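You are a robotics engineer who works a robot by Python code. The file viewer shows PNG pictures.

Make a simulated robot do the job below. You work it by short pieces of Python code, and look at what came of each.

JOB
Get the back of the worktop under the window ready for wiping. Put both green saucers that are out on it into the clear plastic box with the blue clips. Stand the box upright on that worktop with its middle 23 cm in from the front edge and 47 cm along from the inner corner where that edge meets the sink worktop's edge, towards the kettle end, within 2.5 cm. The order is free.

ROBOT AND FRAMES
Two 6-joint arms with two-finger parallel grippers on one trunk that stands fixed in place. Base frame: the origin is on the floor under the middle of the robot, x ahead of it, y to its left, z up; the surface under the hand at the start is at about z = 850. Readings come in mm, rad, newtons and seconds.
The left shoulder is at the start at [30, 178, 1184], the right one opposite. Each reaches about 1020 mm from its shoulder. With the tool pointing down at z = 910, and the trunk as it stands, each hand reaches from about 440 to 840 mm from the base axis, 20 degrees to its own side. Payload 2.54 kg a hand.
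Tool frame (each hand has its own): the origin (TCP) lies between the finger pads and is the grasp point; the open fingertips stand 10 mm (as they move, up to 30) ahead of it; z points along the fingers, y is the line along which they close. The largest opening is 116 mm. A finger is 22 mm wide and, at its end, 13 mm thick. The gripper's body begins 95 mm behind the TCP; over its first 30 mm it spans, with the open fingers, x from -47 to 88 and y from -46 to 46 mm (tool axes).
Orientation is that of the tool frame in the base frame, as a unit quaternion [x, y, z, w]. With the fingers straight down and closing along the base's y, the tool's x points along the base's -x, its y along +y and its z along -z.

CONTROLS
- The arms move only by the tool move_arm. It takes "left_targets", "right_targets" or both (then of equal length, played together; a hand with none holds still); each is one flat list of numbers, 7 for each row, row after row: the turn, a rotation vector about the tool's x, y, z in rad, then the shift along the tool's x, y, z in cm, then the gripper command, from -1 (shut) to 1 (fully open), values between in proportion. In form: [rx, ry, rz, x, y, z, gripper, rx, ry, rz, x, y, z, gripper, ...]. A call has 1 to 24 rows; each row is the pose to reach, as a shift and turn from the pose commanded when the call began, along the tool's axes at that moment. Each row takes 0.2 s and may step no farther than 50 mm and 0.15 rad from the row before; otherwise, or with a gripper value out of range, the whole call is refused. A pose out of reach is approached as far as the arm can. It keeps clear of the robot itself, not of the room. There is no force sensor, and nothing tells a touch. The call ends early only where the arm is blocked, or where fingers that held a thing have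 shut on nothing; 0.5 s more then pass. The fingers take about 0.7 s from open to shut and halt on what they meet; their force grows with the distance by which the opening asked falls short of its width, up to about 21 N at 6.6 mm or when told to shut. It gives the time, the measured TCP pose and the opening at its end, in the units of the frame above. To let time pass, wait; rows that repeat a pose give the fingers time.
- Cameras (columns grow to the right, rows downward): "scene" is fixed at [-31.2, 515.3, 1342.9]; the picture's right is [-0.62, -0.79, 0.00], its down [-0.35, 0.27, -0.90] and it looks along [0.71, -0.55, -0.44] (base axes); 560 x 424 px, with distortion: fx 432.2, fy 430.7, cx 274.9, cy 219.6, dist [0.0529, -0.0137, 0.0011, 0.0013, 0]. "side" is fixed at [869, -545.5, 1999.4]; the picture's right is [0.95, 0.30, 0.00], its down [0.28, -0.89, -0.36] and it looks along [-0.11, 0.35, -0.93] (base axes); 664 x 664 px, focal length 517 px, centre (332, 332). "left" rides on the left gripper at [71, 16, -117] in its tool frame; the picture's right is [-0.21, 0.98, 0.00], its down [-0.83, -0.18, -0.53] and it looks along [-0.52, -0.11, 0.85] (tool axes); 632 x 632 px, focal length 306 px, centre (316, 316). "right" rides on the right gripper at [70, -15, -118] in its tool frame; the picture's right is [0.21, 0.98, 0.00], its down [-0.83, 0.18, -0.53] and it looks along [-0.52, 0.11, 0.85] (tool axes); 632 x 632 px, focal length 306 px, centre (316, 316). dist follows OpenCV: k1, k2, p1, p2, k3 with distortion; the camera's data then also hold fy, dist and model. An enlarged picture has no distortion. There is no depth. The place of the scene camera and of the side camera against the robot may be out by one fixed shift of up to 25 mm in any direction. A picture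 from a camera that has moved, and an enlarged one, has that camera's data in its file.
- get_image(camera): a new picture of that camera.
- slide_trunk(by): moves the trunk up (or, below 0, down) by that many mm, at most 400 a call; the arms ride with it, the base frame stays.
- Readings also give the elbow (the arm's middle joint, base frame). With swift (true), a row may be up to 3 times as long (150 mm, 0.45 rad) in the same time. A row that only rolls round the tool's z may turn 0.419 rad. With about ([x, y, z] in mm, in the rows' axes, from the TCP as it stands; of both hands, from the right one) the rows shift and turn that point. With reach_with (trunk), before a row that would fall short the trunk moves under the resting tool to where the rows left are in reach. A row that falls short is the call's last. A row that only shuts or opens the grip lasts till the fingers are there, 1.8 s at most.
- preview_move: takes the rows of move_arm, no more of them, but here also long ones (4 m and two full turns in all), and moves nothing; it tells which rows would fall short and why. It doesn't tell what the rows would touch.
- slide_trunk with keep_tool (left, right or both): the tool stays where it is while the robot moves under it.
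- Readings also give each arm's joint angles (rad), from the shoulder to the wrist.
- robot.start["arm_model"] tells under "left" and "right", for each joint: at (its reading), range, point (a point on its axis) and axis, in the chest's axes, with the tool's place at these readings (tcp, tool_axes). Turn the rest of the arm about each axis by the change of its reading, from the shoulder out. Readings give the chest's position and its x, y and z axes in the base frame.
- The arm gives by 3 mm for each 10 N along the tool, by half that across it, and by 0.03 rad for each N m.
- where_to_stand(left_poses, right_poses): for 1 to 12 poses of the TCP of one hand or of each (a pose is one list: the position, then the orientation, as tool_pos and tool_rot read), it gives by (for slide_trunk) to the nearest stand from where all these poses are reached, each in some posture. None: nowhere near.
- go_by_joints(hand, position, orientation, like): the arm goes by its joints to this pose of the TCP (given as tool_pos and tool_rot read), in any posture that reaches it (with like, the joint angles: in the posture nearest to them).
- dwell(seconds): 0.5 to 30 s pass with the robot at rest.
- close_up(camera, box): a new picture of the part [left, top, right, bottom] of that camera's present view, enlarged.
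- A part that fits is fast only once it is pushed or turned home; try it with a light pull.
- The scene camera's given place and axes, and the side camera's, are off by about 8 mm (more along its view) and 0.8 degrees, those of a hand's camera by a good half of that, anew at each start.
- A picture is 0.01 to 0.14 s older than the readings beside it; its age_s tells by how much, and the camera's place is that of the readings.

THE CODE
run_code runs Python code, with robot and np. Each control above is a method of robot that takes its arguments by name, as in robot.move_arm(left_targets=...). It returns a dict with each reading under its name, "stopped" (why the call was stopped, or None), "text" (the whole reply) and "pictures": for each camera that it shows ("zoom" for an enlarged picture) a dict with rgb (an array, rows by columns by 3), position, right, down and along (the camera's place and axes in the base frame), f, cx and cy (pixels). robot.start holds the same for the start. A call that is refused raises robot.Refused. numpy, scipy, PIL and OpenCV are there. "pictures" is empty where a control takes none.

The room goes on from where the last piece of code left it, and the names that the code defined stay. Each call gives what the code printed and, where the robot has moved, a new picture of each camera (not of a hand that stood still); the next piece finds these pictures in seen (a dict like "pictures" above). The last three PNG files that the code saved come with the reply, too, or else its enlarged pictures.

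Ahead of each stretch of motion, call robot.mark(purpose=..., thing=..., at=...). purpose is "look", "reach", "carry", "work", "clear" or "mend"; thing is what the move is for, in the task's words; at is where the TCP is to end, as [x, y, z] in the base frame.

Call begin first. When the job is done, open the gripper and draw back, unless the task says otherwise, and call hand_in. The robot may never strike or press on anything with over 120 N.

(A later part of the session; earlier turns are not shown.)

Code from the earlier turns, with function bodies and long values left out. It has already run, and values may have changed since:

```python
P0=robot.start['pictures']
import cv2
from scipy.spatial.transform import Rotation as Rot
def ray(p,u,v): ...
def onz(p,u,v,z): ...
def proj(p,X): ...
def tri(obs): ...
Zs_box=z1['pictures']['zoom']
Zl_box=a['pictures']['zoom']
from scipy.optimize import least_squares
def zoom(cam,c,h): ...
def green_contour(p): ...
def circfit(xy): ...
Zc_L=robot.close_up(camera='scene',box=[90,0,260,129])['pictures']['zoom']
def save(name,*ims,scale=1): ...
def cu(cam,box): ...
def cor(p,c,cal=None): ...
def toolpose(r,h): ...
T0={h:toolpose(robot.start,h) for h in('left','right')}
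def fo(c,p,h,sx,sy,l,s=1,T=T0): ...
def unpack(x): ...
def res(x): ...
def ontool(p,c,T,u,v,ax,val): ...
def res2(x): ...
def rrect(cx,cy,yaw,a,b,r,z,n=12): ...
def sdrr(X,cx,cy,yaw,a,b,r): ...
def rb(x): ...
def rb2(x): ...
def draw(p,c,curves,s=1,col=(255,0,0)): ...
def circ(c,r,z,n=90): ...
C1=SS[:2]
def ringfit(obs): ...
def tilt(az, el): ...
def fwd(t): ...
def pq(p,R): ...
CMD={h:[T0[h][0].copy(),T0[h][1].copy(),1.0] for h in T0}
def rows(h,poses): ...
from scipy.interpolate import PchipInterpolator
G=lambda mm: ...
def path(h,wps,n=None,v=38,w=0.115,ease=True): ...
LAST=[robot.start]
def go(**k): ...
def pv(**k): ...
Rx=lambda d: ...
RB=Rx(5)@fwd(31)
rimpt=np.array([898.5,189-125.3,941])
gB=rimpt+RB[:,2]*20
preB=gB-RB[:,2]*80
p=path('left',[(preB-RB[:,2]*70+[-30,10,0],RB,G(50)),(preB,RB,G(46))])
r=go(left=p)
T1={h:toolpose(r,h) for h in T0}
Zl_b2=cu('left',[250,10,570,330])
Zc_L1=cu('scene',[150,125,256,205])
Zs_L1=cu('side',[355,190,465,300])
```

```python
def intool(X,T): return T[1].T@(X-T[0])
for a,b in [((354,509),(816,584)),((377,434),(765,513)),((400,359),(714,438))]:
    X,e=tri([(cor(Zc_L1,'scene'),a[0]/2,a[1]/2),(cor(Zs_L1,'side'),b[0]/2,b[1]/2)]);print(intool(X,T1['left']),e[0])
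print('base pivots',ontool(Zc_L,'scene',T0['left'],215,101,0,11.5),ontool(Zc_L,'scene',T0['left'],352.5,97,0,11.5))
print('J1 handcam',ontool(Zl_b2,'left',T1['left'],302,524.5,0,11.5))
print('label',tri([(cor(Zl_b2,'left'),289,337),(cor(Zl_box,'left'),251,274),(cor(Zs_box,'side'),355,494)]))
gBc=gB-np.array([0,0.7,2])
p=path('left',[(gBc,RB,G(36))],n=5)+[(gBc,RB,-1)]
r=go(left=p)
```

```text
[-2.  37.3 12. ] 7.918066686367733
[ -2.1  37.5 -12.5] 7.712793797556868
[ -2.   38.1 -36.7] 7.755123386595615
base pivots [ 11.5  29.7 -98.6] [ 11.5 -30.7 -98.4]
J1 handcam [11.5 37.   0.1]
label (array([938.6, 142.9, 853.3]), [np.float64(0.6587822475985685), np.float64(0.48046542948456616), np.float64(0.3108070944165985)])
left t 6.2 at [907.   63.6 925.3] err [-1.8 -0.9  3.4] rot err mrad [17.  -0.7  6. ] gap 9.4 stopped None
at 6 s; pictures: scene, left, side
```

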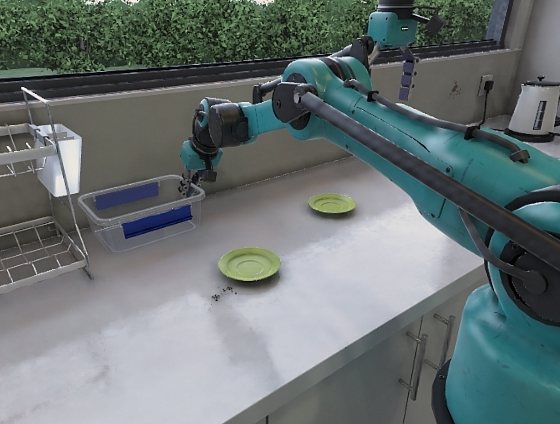

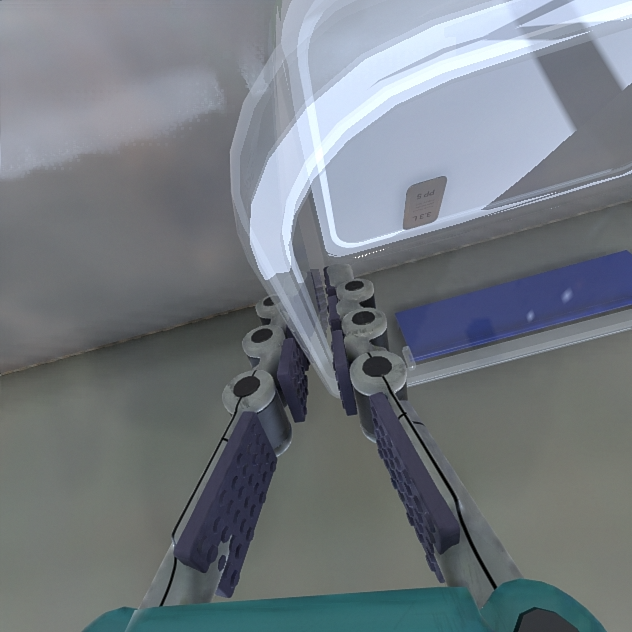

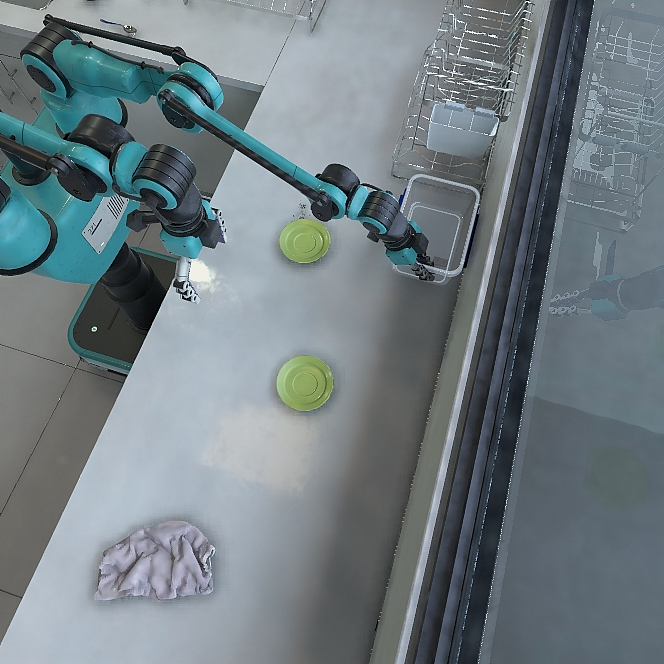

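```python
def tipz(g): return 9.5+(-98.5+np.sqrt(52.1**2-(g/2+13.2-30.2)**2)+66.3)-0.5
def pinch(C,az,el,s,hh,g,z0=850):
    # TCP such that the lower pad's tip is s inside the rim's edge and hh above the worktop
    R=tilt(az,el);hv=np.array([np.cos(np.radians(az)),np.sin(np.radians(az)),0])
    P=np.array([C[0],C[1],z0+hh])+hv*(s-65)
    return P+R[:,1]*g/2-R[:,2]*tipz(g),R,G(g)
g1=pinch(C1,90,40,9,9.7,22);pre1=pinch(C1,90,40,-14,19,22)
p=path('right',[(pre1[0]+[-6,-35,50],tilt(90,43),G(26)),pre1])
print(len(p),g1[0],pre1[0],pv(right=p))
robot.mark(purpose='reach',thing='green saucer (the near one)',at=[float(v) for v in g1[0]])
r=go(right=p)
```

```text
12 [597.4  21.6 886.5] [597.4  -1.4 895.8] every row is in reach
right t 9.8 at [597.3  -3.1 897.8] err [-0.1 -1.7  2. ] rot err mrad [-1.7  1.8  0.8] gap 23.6 stopped None
at 10 s; pictures: scene, right, side
```

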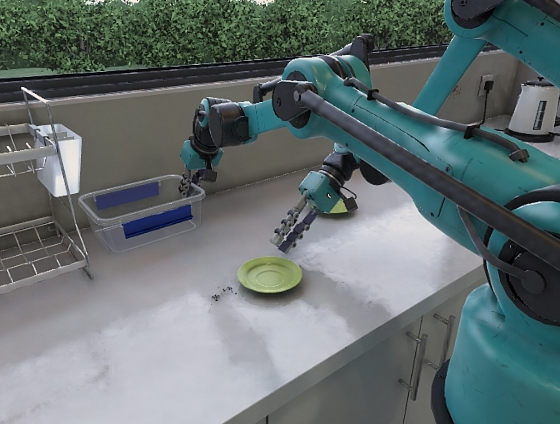

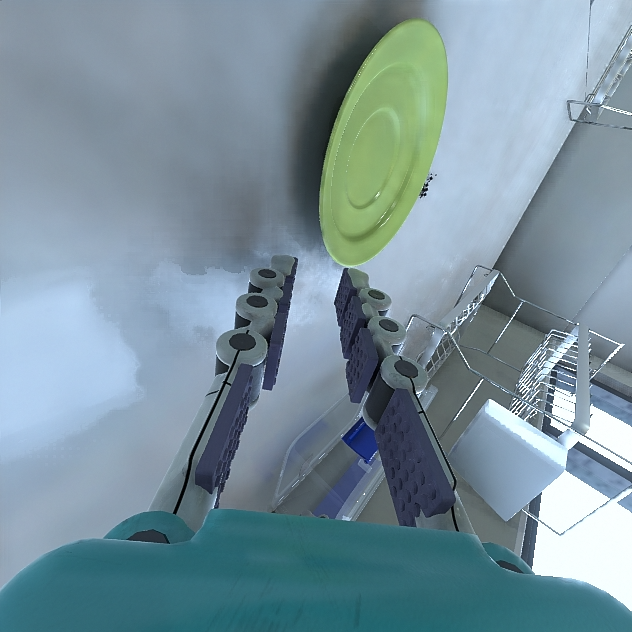

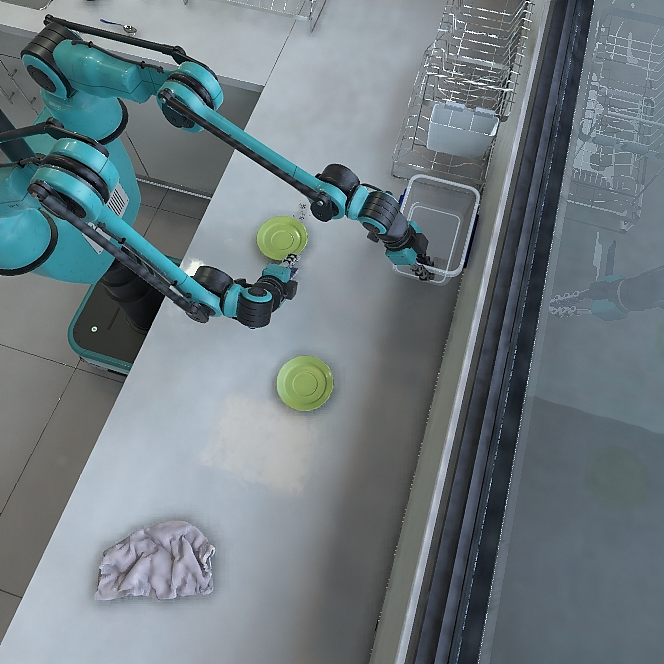

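```python
P2=dict(seen);T2={h:toolpose(r,h) for h in T0}
A={'side':cu('side',[230,190,340,300]),'scene':cu('scene',[200,205,330,303]),'right':cu('right',[225,5,525,305])}
for k,p_ in list(A.items())+[('right',P2['right'])]:
    c=green_contour(p_)[::8]
    if k=='scene': continue
    xy=np.array([onz(cor(p_,k),u+.5,v+.5,867.3)[:2] for u,v in c])
    s=least_squares(lambda x:np.hypot(*(xy-x[:2]).T)-x[2],[540,80,65],loss='cauchy',f_scale=0.5);print(k,s.x,np.median(abs(s.fun)))
save('a.png',A['side'],cv2.resize(A['right']['rgb'],(664,664)));save('b.png',A['scene'],scale=2)
print(r['text'])
```

```text
side [540.2  82.9  64.9] 0.14843898679374945
right [539.4  86.   65.8] 0.2776144711641422
right [539.1  85.5  65.6] 0.41362918303326524
t: 9.8
left_tool_pos: [908.9, 64.5, 925.5]
left_tool_rot: [0.011, 0.962, 0.05, 0.268]
left_finger_gap: 9.4
left_joint angles: [-0.18, 1.412, 0.0, 1.887, -0.211, 1.054, 0.213]
left_elbow: [371.9, 117.7, 1239.8]
right_tool_pos: [597.3, -3.1, 897.8]
right_tool_rot: [0.0, 0.907, 0.422, -0.001]
right_finger_gap: 23.6
right_joint angles: [0.023, 1.086, 0.0, 2.665, 0.871, 1.587, -0.017]
right_elbow: [344.2, -187.2, 1350.8]
right joints allow a turn about the tool's z of: [2.967, -2.967]
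trunk travel left (down, up): [-232.0, 308.0]
chest position: [4.7, -2.1, 1181.7]
chest axes: [[1.0, 0.0, -0.004], [0.0, 1.0, 0.0005], [0.004, -0.0005, 1.0]]
at 10 s; pictures: a.png, b.png
```

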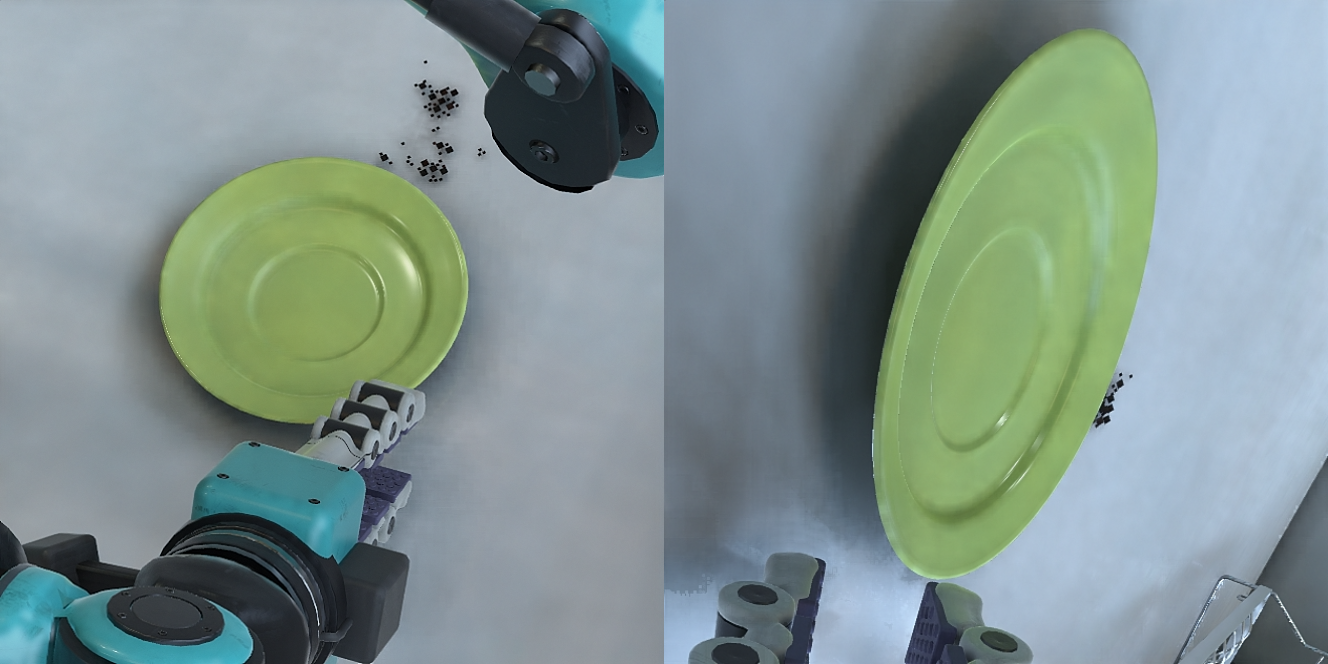

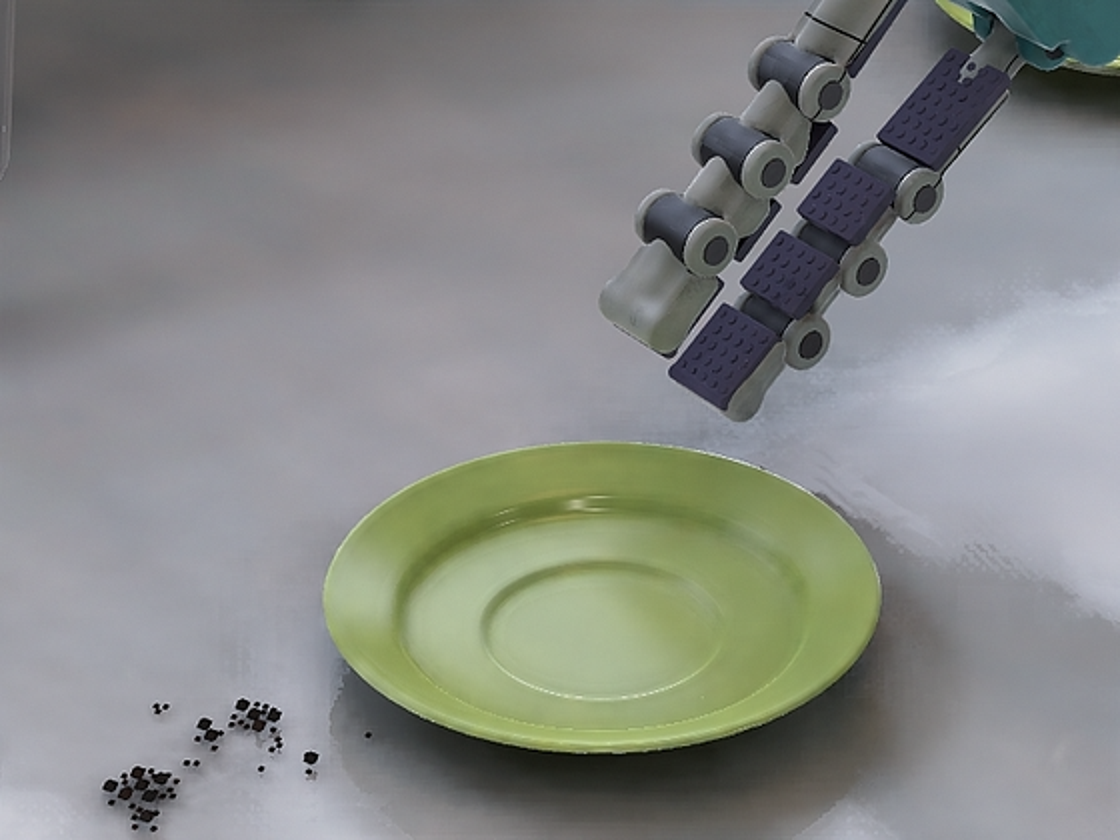

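```python
def onx(p,u,v,x):
    o,d=ray(p,u,v);return o+d*(x-o[0])/d[0]
q=cor(A['scene'],'scene')
for n_,uv in dict(J1u=(714,252),J2u=(772,174),J3u=(830,96),J1l=(811,345),J2l=(868,271),J3l=(925,199),tip=(724,411)).items():
    X=onx(q,uv[0]/2,uv[1]/2,597.3-11.5);print(n_,X,intool(X,T2['right']))
X=onx(q,668/2,372/2,597.3+11);print('tip far',X,intool(X,T2['right']))
Zr_t=cu('right',[215,235,435,455])
for uv in [(267,274),(257,301),(241,342),(376,295),(388,325),(406,369)]: print(ontool(P2['right'],'right',T2['right'],uv[0]+.5,uv[1]+.5,0,11.5))
k=632/664
for uv in [(825,560),(808,554),(780,552),(767,562),(927,583)]: print('tip',ontool(A['right'],'right',T2['right'],(uv[0]-664)*k,uv[1]*k,0,10.5))
def torusfit(p_,c,x0):
    cs=green_contour(p_)[::10];q=cor(p_,c);RS=[ray(q,u+.5,v+.5) for u,v in cs];o=RS[0][0];D=np.array([d for _,d in RS])
    def f(x):
        Cc=circ(x[:2],63.4,x[2],1440)-o
        return np.sqrt(np.maximum((Cc**2).sum(1)[None]-(D@Cc.T)**2,0).min(1))*np.sign([np.hypot(*((o+d*(x[2]-o[2])/d[2])[:2]-x[:2]))-63.4 for d in D])-1.4
    s=least_squares(f,x0,loss='cauchy',f_scale=0.3,diff_step=1e-4);return s.x,np.median(abs(s.fun))
print(torusfit(A['right'],'right',[540,84,867.5]),tipz(23.6))
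```

```text
J1u [585.8  14.3 914.2] [11.5 23.7  2.8]
J2u [585.8  -3.9 930.1] [ 11.6  24.2 -21.4]
J3u [585.8 -22.2 946.1] [ 11.6  24.6 -45.7]
J1l [585.8 -17.9 876.7] [ 11.5 -25.7   2.3]
J2l [585.8 -36.6 892. ] [ 11.5 -26.  -21.9]
J3l [585.8 -55.5 906.8] [ 11.6 -26.8 -45.9]
tip [585.8  10.5 867.5] [ 11.4 -14.4  30. ]
tip far [608.3  10.8 868.7] [-11.1 -13.3  29.4]
[ 11.5 -24.4   4.2]
[ 11.5 -25.  -19.8]
[ 11.5 -25.9 -45. ]
[11.5 25.7  4.3]
[ 11.5  26.3 -19.9]
[ 11.5  27.1 -44.8]
tip [ 10.5 -12.   32.3]
tip [ 10.5 -16.2  33.8]
tip [ 10.5 -22.7  31.6]
tip [ 10.5 -24.9  24.3]
tip [10.5 12.8 30.8]
(array([539.2,  85.5, 867.2]), np.float64(0.13519255266468455)) 28.63984953681868
at 10 s; pictures: 049_zoom.png
```

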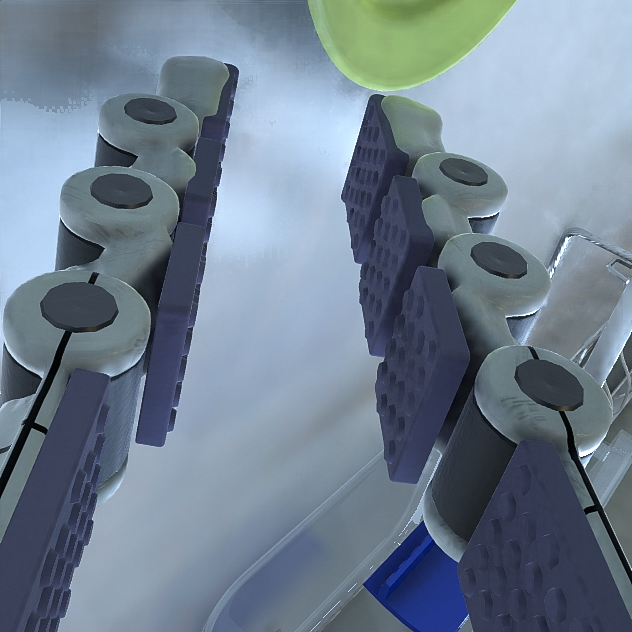

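```python
R40=tilt(90,40)
gp=np.array([539.8,16.3,886.4])
robot.mark(purpose='reach',thing='green saucer (the near one)',at=[float(v) for v in gp])
p=path('right',[([560,-4,891],R40,G(22)),([541,1,887],R40,G(22)),(gp,R40,G(22))],n=7)
print(np.array([q[0] for q in p]))
r=go(right=p)
A={'scene':cu('scene',[225,225,331,305]),'right':cu('right',[235,150,455,370])}
save('a.png',A['right'],scale=1.5);save('b.png',A['scene'],scale=2)
```

```text
[[592.5  -2.3 895.4]
 [582.7  -3.4 894.3]
 [568.3  -4.  892.3]
 [553.1  -3.4 889.7]
 [540.9   1.3 887. ]
 [539.9  10.1 886.5]
 [539.8  16.3 886.4]]
right t 11.6 at [539.6  14.7 887. ] err [-0.2 -1.6  0.6] rot err mrad [-1.7  1.8  0.8] gap 23.6 stopped None
at 12 s; pictures: scene, right, side, a.png, b.png
```

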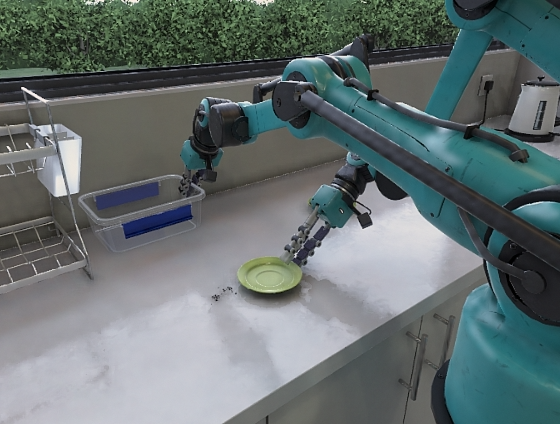

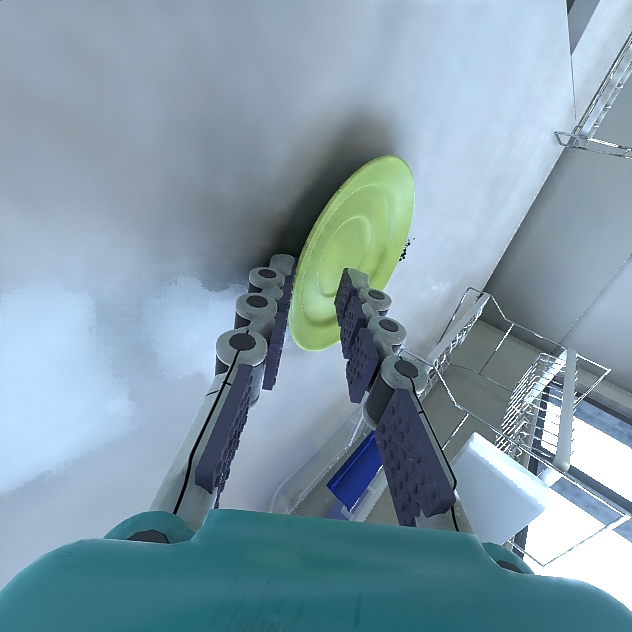

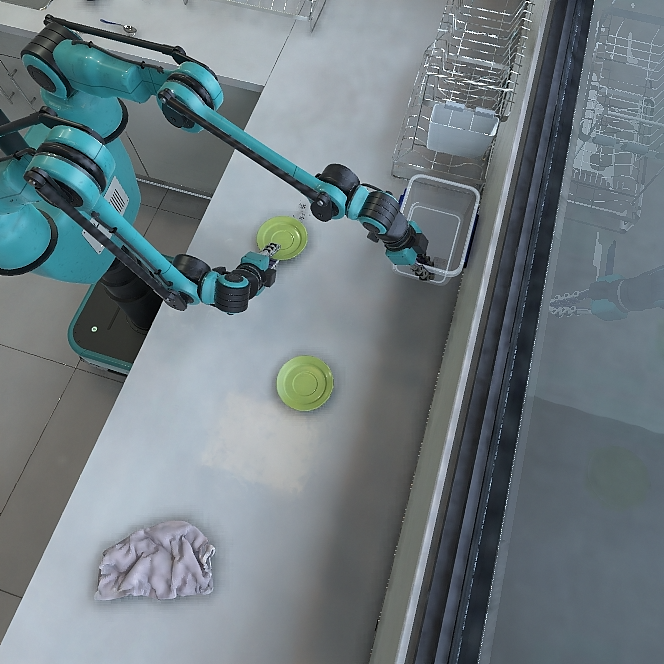

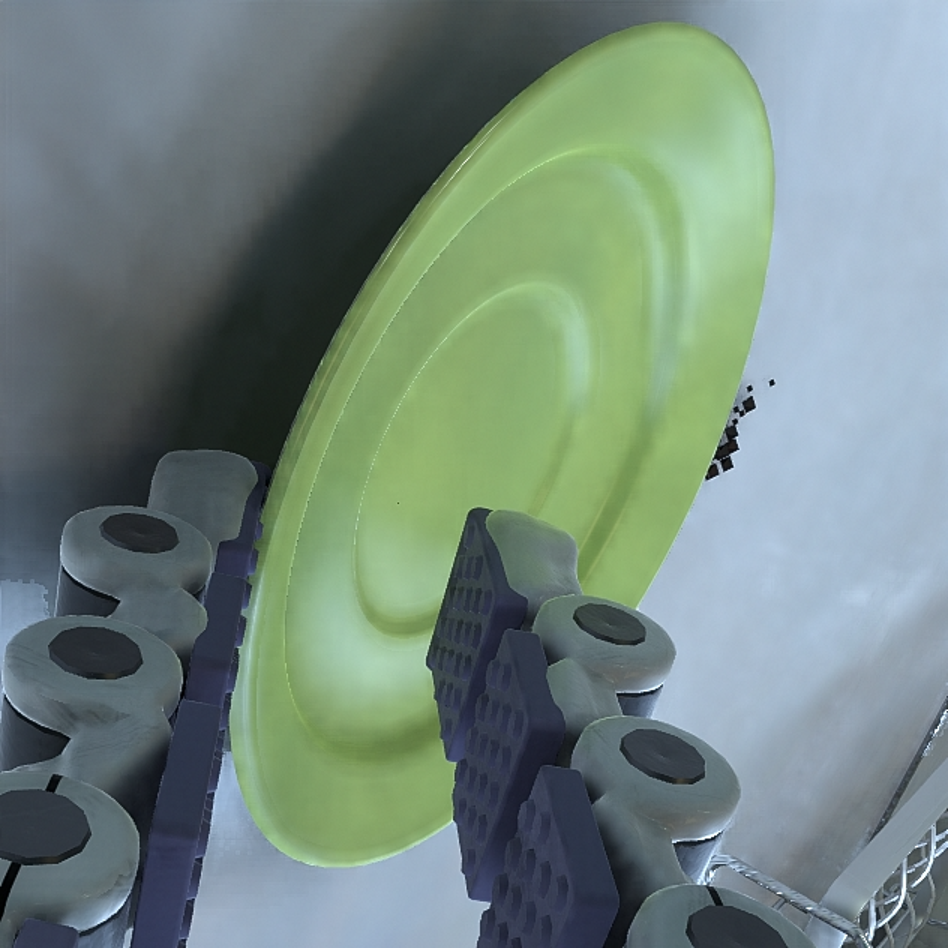

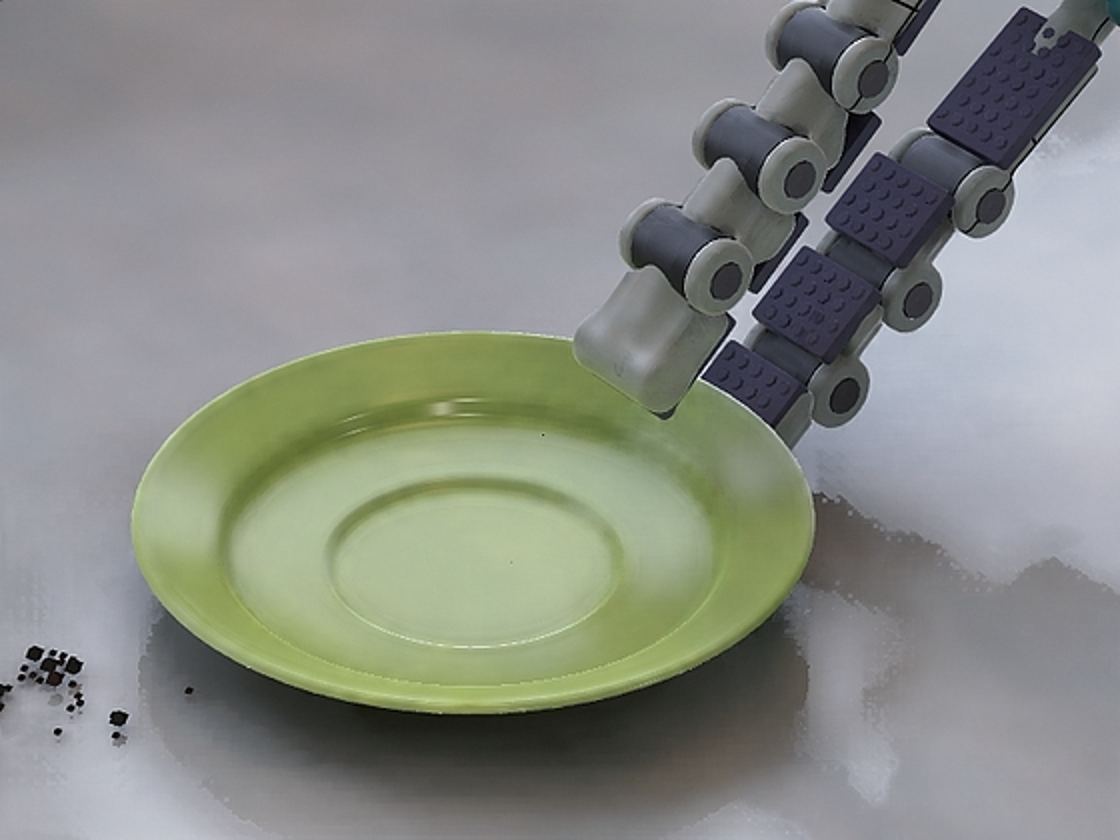

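```python
r=go(right=[(gp,R40,G(17)),(gp,R40,G(12.5)),(gp,R40,-1)])
A0=cu('right',[235,150,455,370])
hold1=np.array([560,-275,985.])
robot.mark(purpose='carry',thing='green saucer (the near one)',at=[float(v) for v in hold1])
r=go(right=path('right',[(gp+[0,2,25],R40,-1),(gp+[0,-2,52],R40,-1)],n=5))
A={'scene':cu('scene',[215,195,355,301]),'right':cu('right',[200,130,460,390])}
save('a.png',A0,A['right']);save('b.png',A['scene'],scale=2)
```

```text
right t 12.8 at [537.9  15.2 889.1] err [-1.9 -1.1  2.7] rot err mrad [5.4 3.6 1.7] gap 4.3 stopped None
right t 14.3 at [539.2  12.5 940.6] err [-0.6 -1.8  2.2] rot err mrad [ 1. -0.  0.] gap 3.1 stopped None
at 14 s; pictures: scene, right, side, a.png, b.png
```

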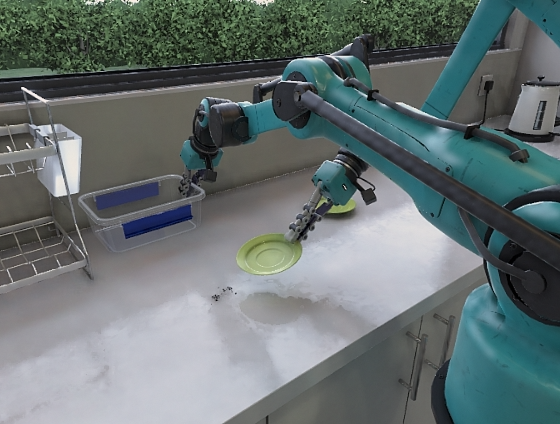

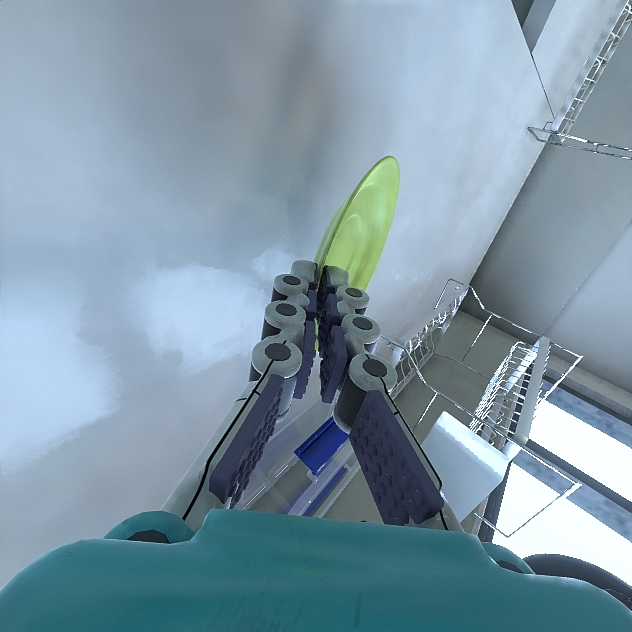

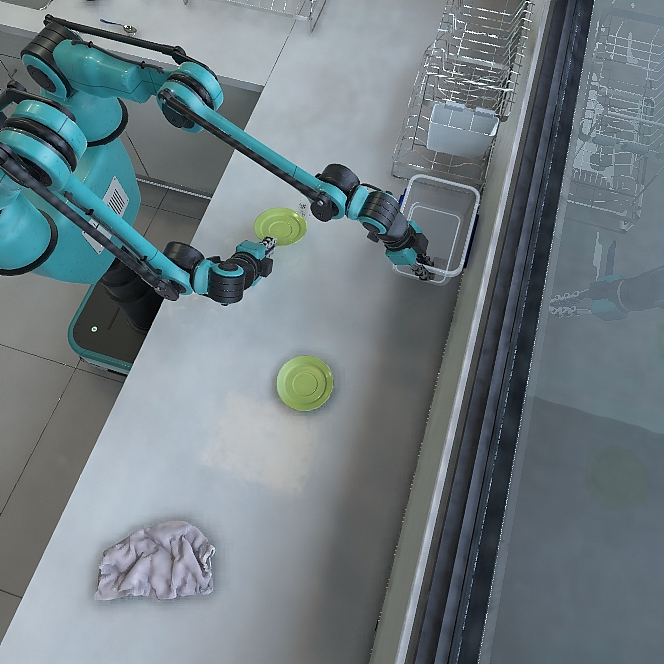

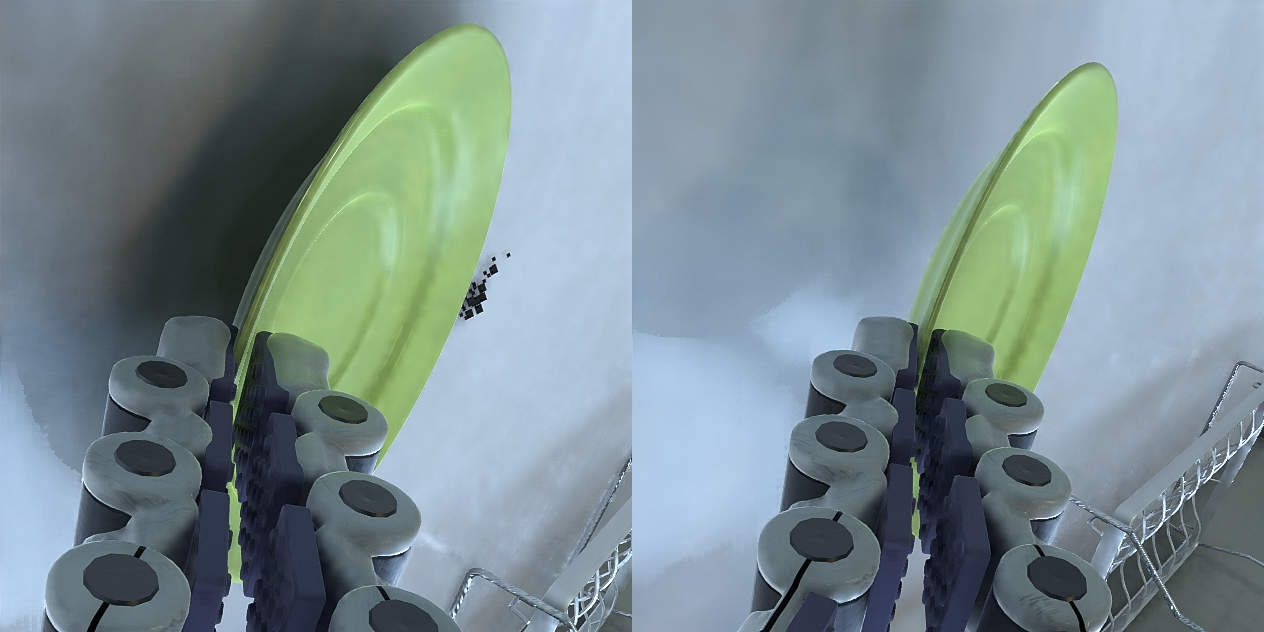

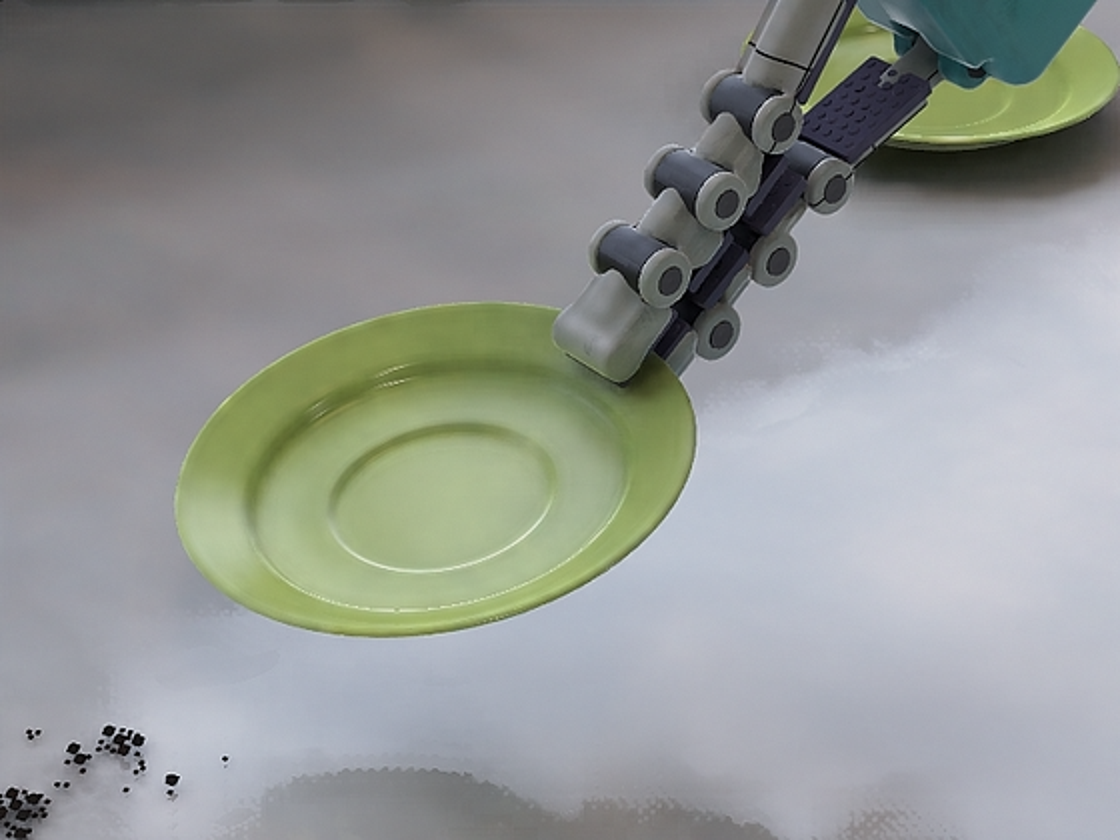

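```python
def fit3d(obs,x0):
    RS=[]
    for c,p_ in obs:
        q=cor(p_,c);cs=green_contour(p_)[::8];D=np.array([ray(q,u+.5,v+.5)[1] for u,v in cs]);RS.append((q['position'],D))
    def f(x):
        n=Rot.from_euler('xy',x[3:5],degrees=True).apply([0,0,1]);out=[]
        for o,D in RS:
            X=o+D*(((x[:3]-o)@n)/(D@n))[:,None];out+=list(np.linalg.norm(X-x[:3],axis=1)-65.1)
        return out
    s=least_squares(f,x0,loss='cauchy',f_scale=3);s=least_squares(f,s.x,loss='cauchy',f_scale=0.5);return s.x,np.median(abs(s.fun))
Tn=toolpose(r,'right')
x,e=fit3d([('scene',A['scene']),('side',cu('side',[230,180,330,280]))],[540,85,905,-16,0]);print(x,e,intool(x[:3],Tn))
hold1=np.array([548,-255,1005.])
robot.mark(purpose='carry',thing='green saucer (the near one)',at=[float(v) for v in hold1])
p=path('right',[([542,-60,968],R40,-1),(hold1,R40,-1)],v=34)
print(pv(right=p));r=go(right=p)
tgtB=gBc+np.array([546.7-898.3,93.6-189,0])
robot.mark(purpose='carry',thing='clear plastic box with the blue clips',at=[float(v) for v in tgtB])
RB2=Rx(3)@RB
p=path('left',[(gBc+[-3,-2,22],Rx(1.5)@RB,-1),(gBc+[-25,-12,50],RB2,-1)],n=5)
r=go(left=p)
A={'scene':cu('scene',[70,135,250,271]),'right':cu('right',[200,130,460,390]),'side':cu('side',[345,150,495,300])}
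save('a.png',A['side'],cv2.resize(A['right']['rgb'],(664,664)));save('b.png',A['scene'],scale=2)
```

```text
[540.4  85.  915.8 -12.2  -0.1] 0.30421007821554724 [-1.2 27.6 71.5]
every row is in reach
right t 17.0 at [ 545.5 -257.6 1006.3] err [-2.5 -2.6  1.3] rot err mrad [1.  1.  2.7] gap 3.1 stopped None
left t 18.5 at [883.5  51.5 973.3] err [-0.3 -1.   1.4] rot err mrad [-4.7 -4.8 -0.3] gap 9.3 stopped None
at 18 s; pictures: scene, right, left, side, a.png, b.png
```

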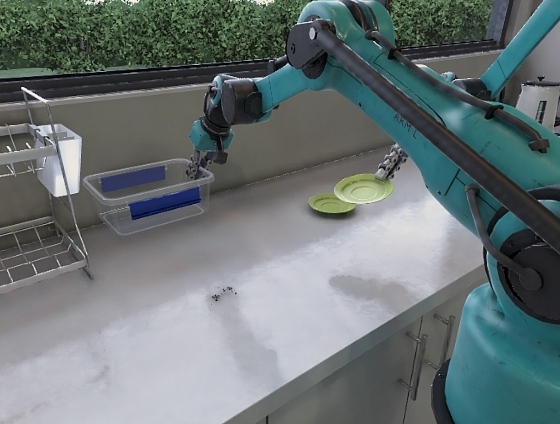

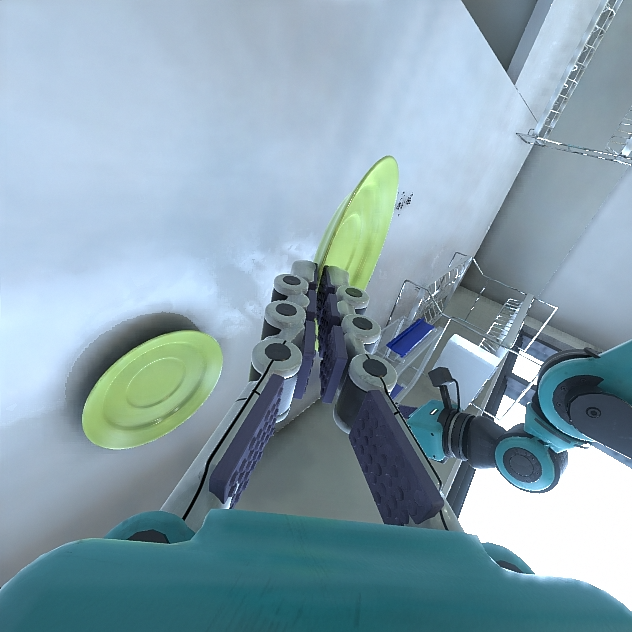

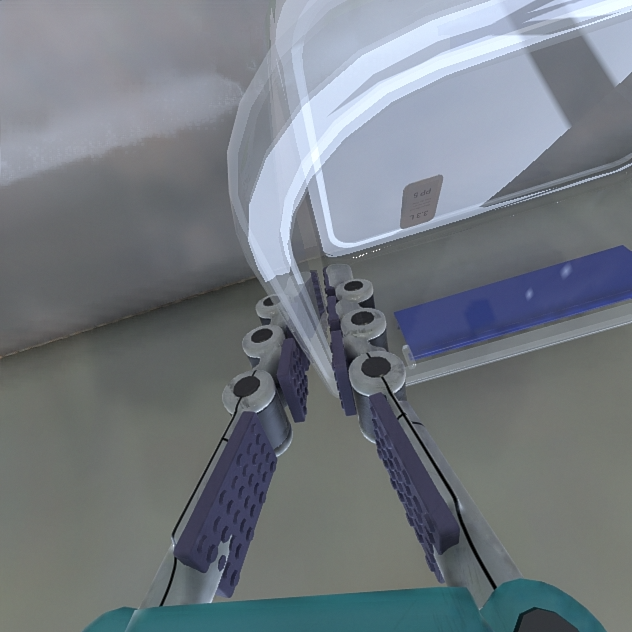

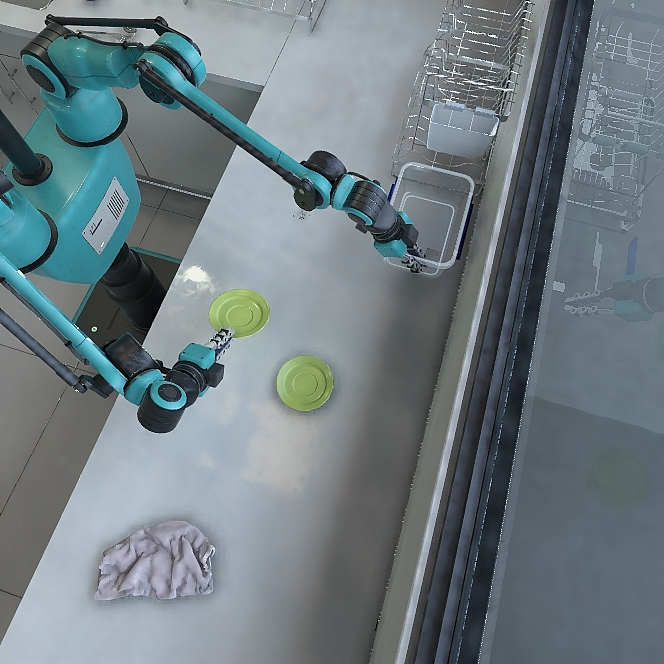

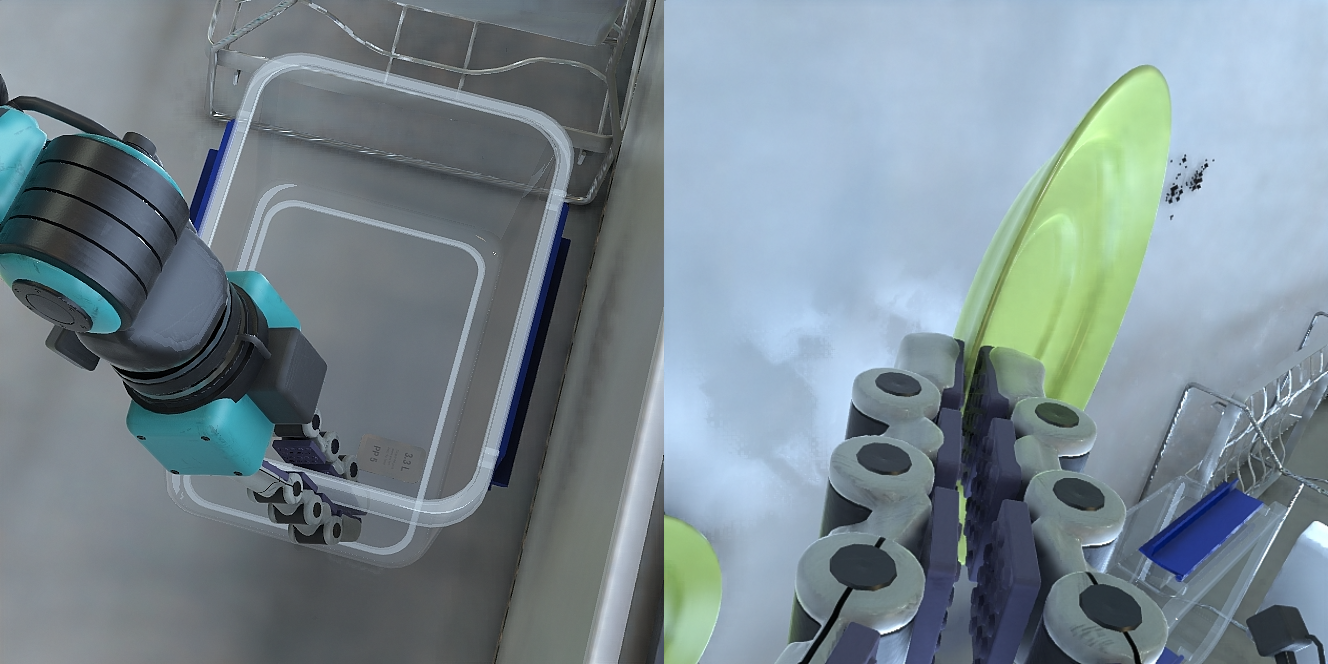

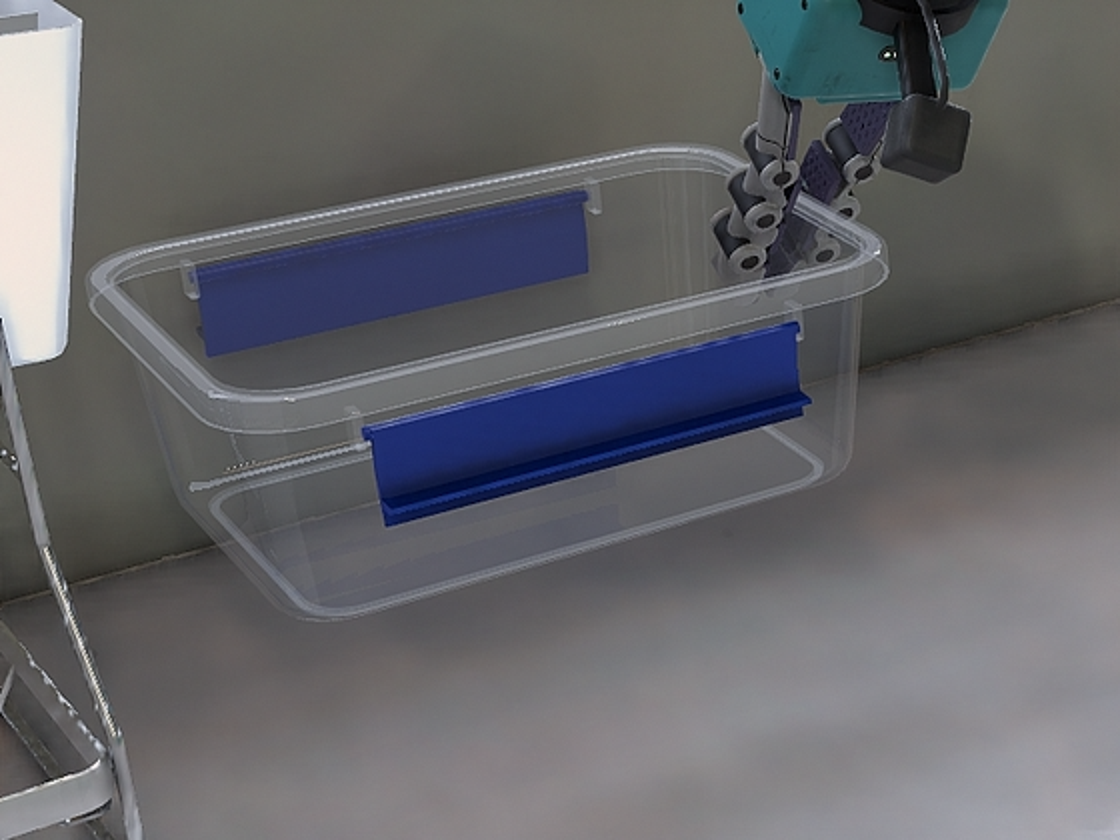

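```python
Zr_c=cu('right',[460,30,570,140]);Zs_c=cu('side',[210,30,320,140])
cc=[np.array([[316.6,400,850],[316.6,563.6,850],[200,563.8,850],[316.6,563.6,850]])]
save('a.png',draw(Zs_c,'side',cc),cv2.resize(draw(Zr_c,'right',cc),(664,664)))
RI2=[('side',A['side'],[(305,69),(420,95),(520,119),(556,165),(520,310),(482,455),(440,499),(222,200),(250,105),(380,486)]),
('scene',A['scene'],[(150,117),(300,86),(350,82),(428,123),(380,147),(250,171),(130,195),(80,171),(55,140)])]
def boxfit(RI,x0):
    def f(x):
        R=Rot.from_euler('xyz',x[3:],degrees=True).as_matrix();out=[]
        for c,p_,l in RI:
            for u,v in l:
                o,d=ray(cor(p_,c),u+.5,v+.5);o=R.T@(o-x[:3]);d=R.T@d
                out.append(sdrr(o-d*o[2]/d[2],0,0,0,81,121,25))
        return out
    s=least_squares(f,x0,loss='soft_l1');return s.x,np.std(s.fun)
print(boxfit(RI2,[873,177,995,0,0,0]))
```

```text
(array([873.5, 176.4, 992.6,   0.4,   1.5,   0.1]), np.float64(3.3326116499938223))
at 18 s; pictures: a.png
```

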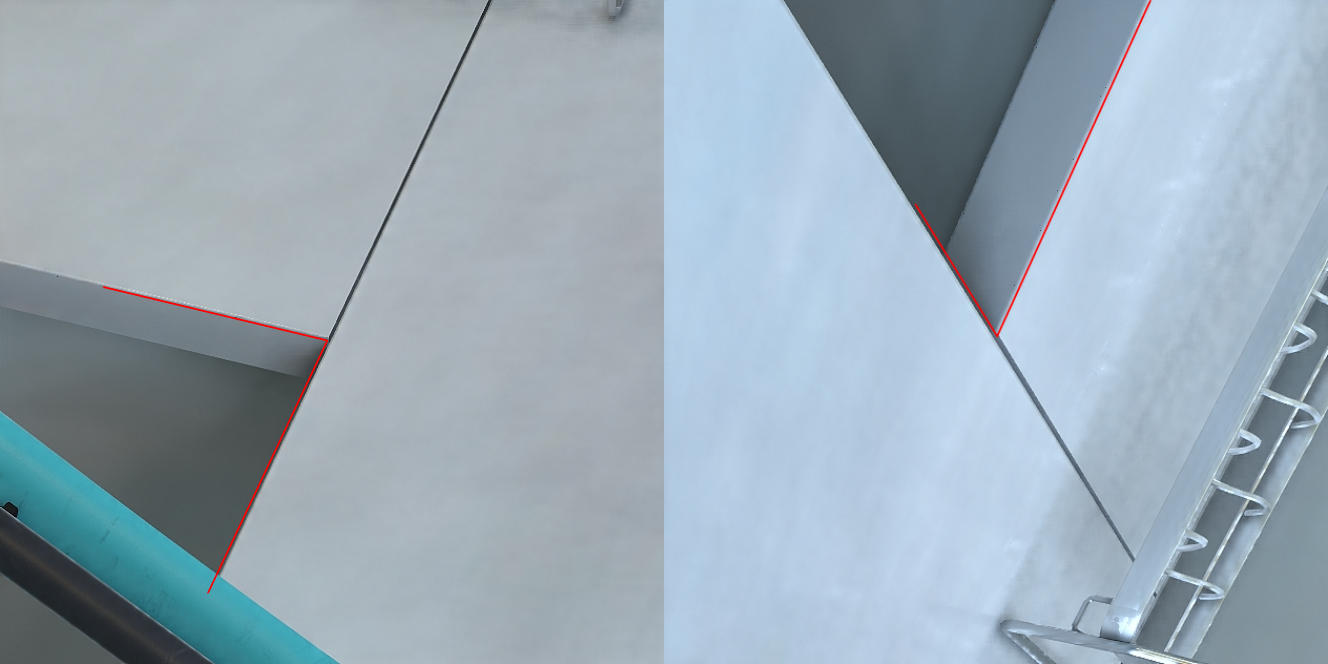

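```python
tgtB=np.array([557.3,-30.5,922.0])
RB3=Rx(2.3)@Rx(5)@fwd(32)
robot.mark(purpose='carry',thing='clear plastic box with the blue clips',at=[float(v) for v in tgtB])
p=path('left',[([720,5,985],RB2,-1),(tgtB+[30,5,45],RB3,-1),(tgtB+[0,0,8],RB3,-1)],v=36)+[(tgtB+[0,0,2.5],RB3,-1),(tgtB,RB3,-1)]
t=pv(left=p);print(len(p),t)
if t.startswith('every'):
    r=go(left=p)
    A={'scene':cu('scene',[170,185,360,329]),'right':cu('right',[220,40,560,380]),'side':cu('side',[210,160,360,310])}
    cur=[rrect(546.8,93.3,0,81,121,25,946),rrect(546.8,93.3,0,63,103,20,850.5)]
    save('a.png',draw(A['side'],'side',cur),cv2.resize(draw(A['right'],'right',cur),(664,664)));save('b.png',draw(A['scene'],'scene',cur,2))
```

```text
14 every row is in reach
left t 21.6 at [556.5 -31.3 924.8] err [-0.8 -0.8  2.8] rot err mrad [12.1  3.8  0.7] gap 9.3 stopped None
at 23 s; pictures: scene, left, side, a.png, b.png
```

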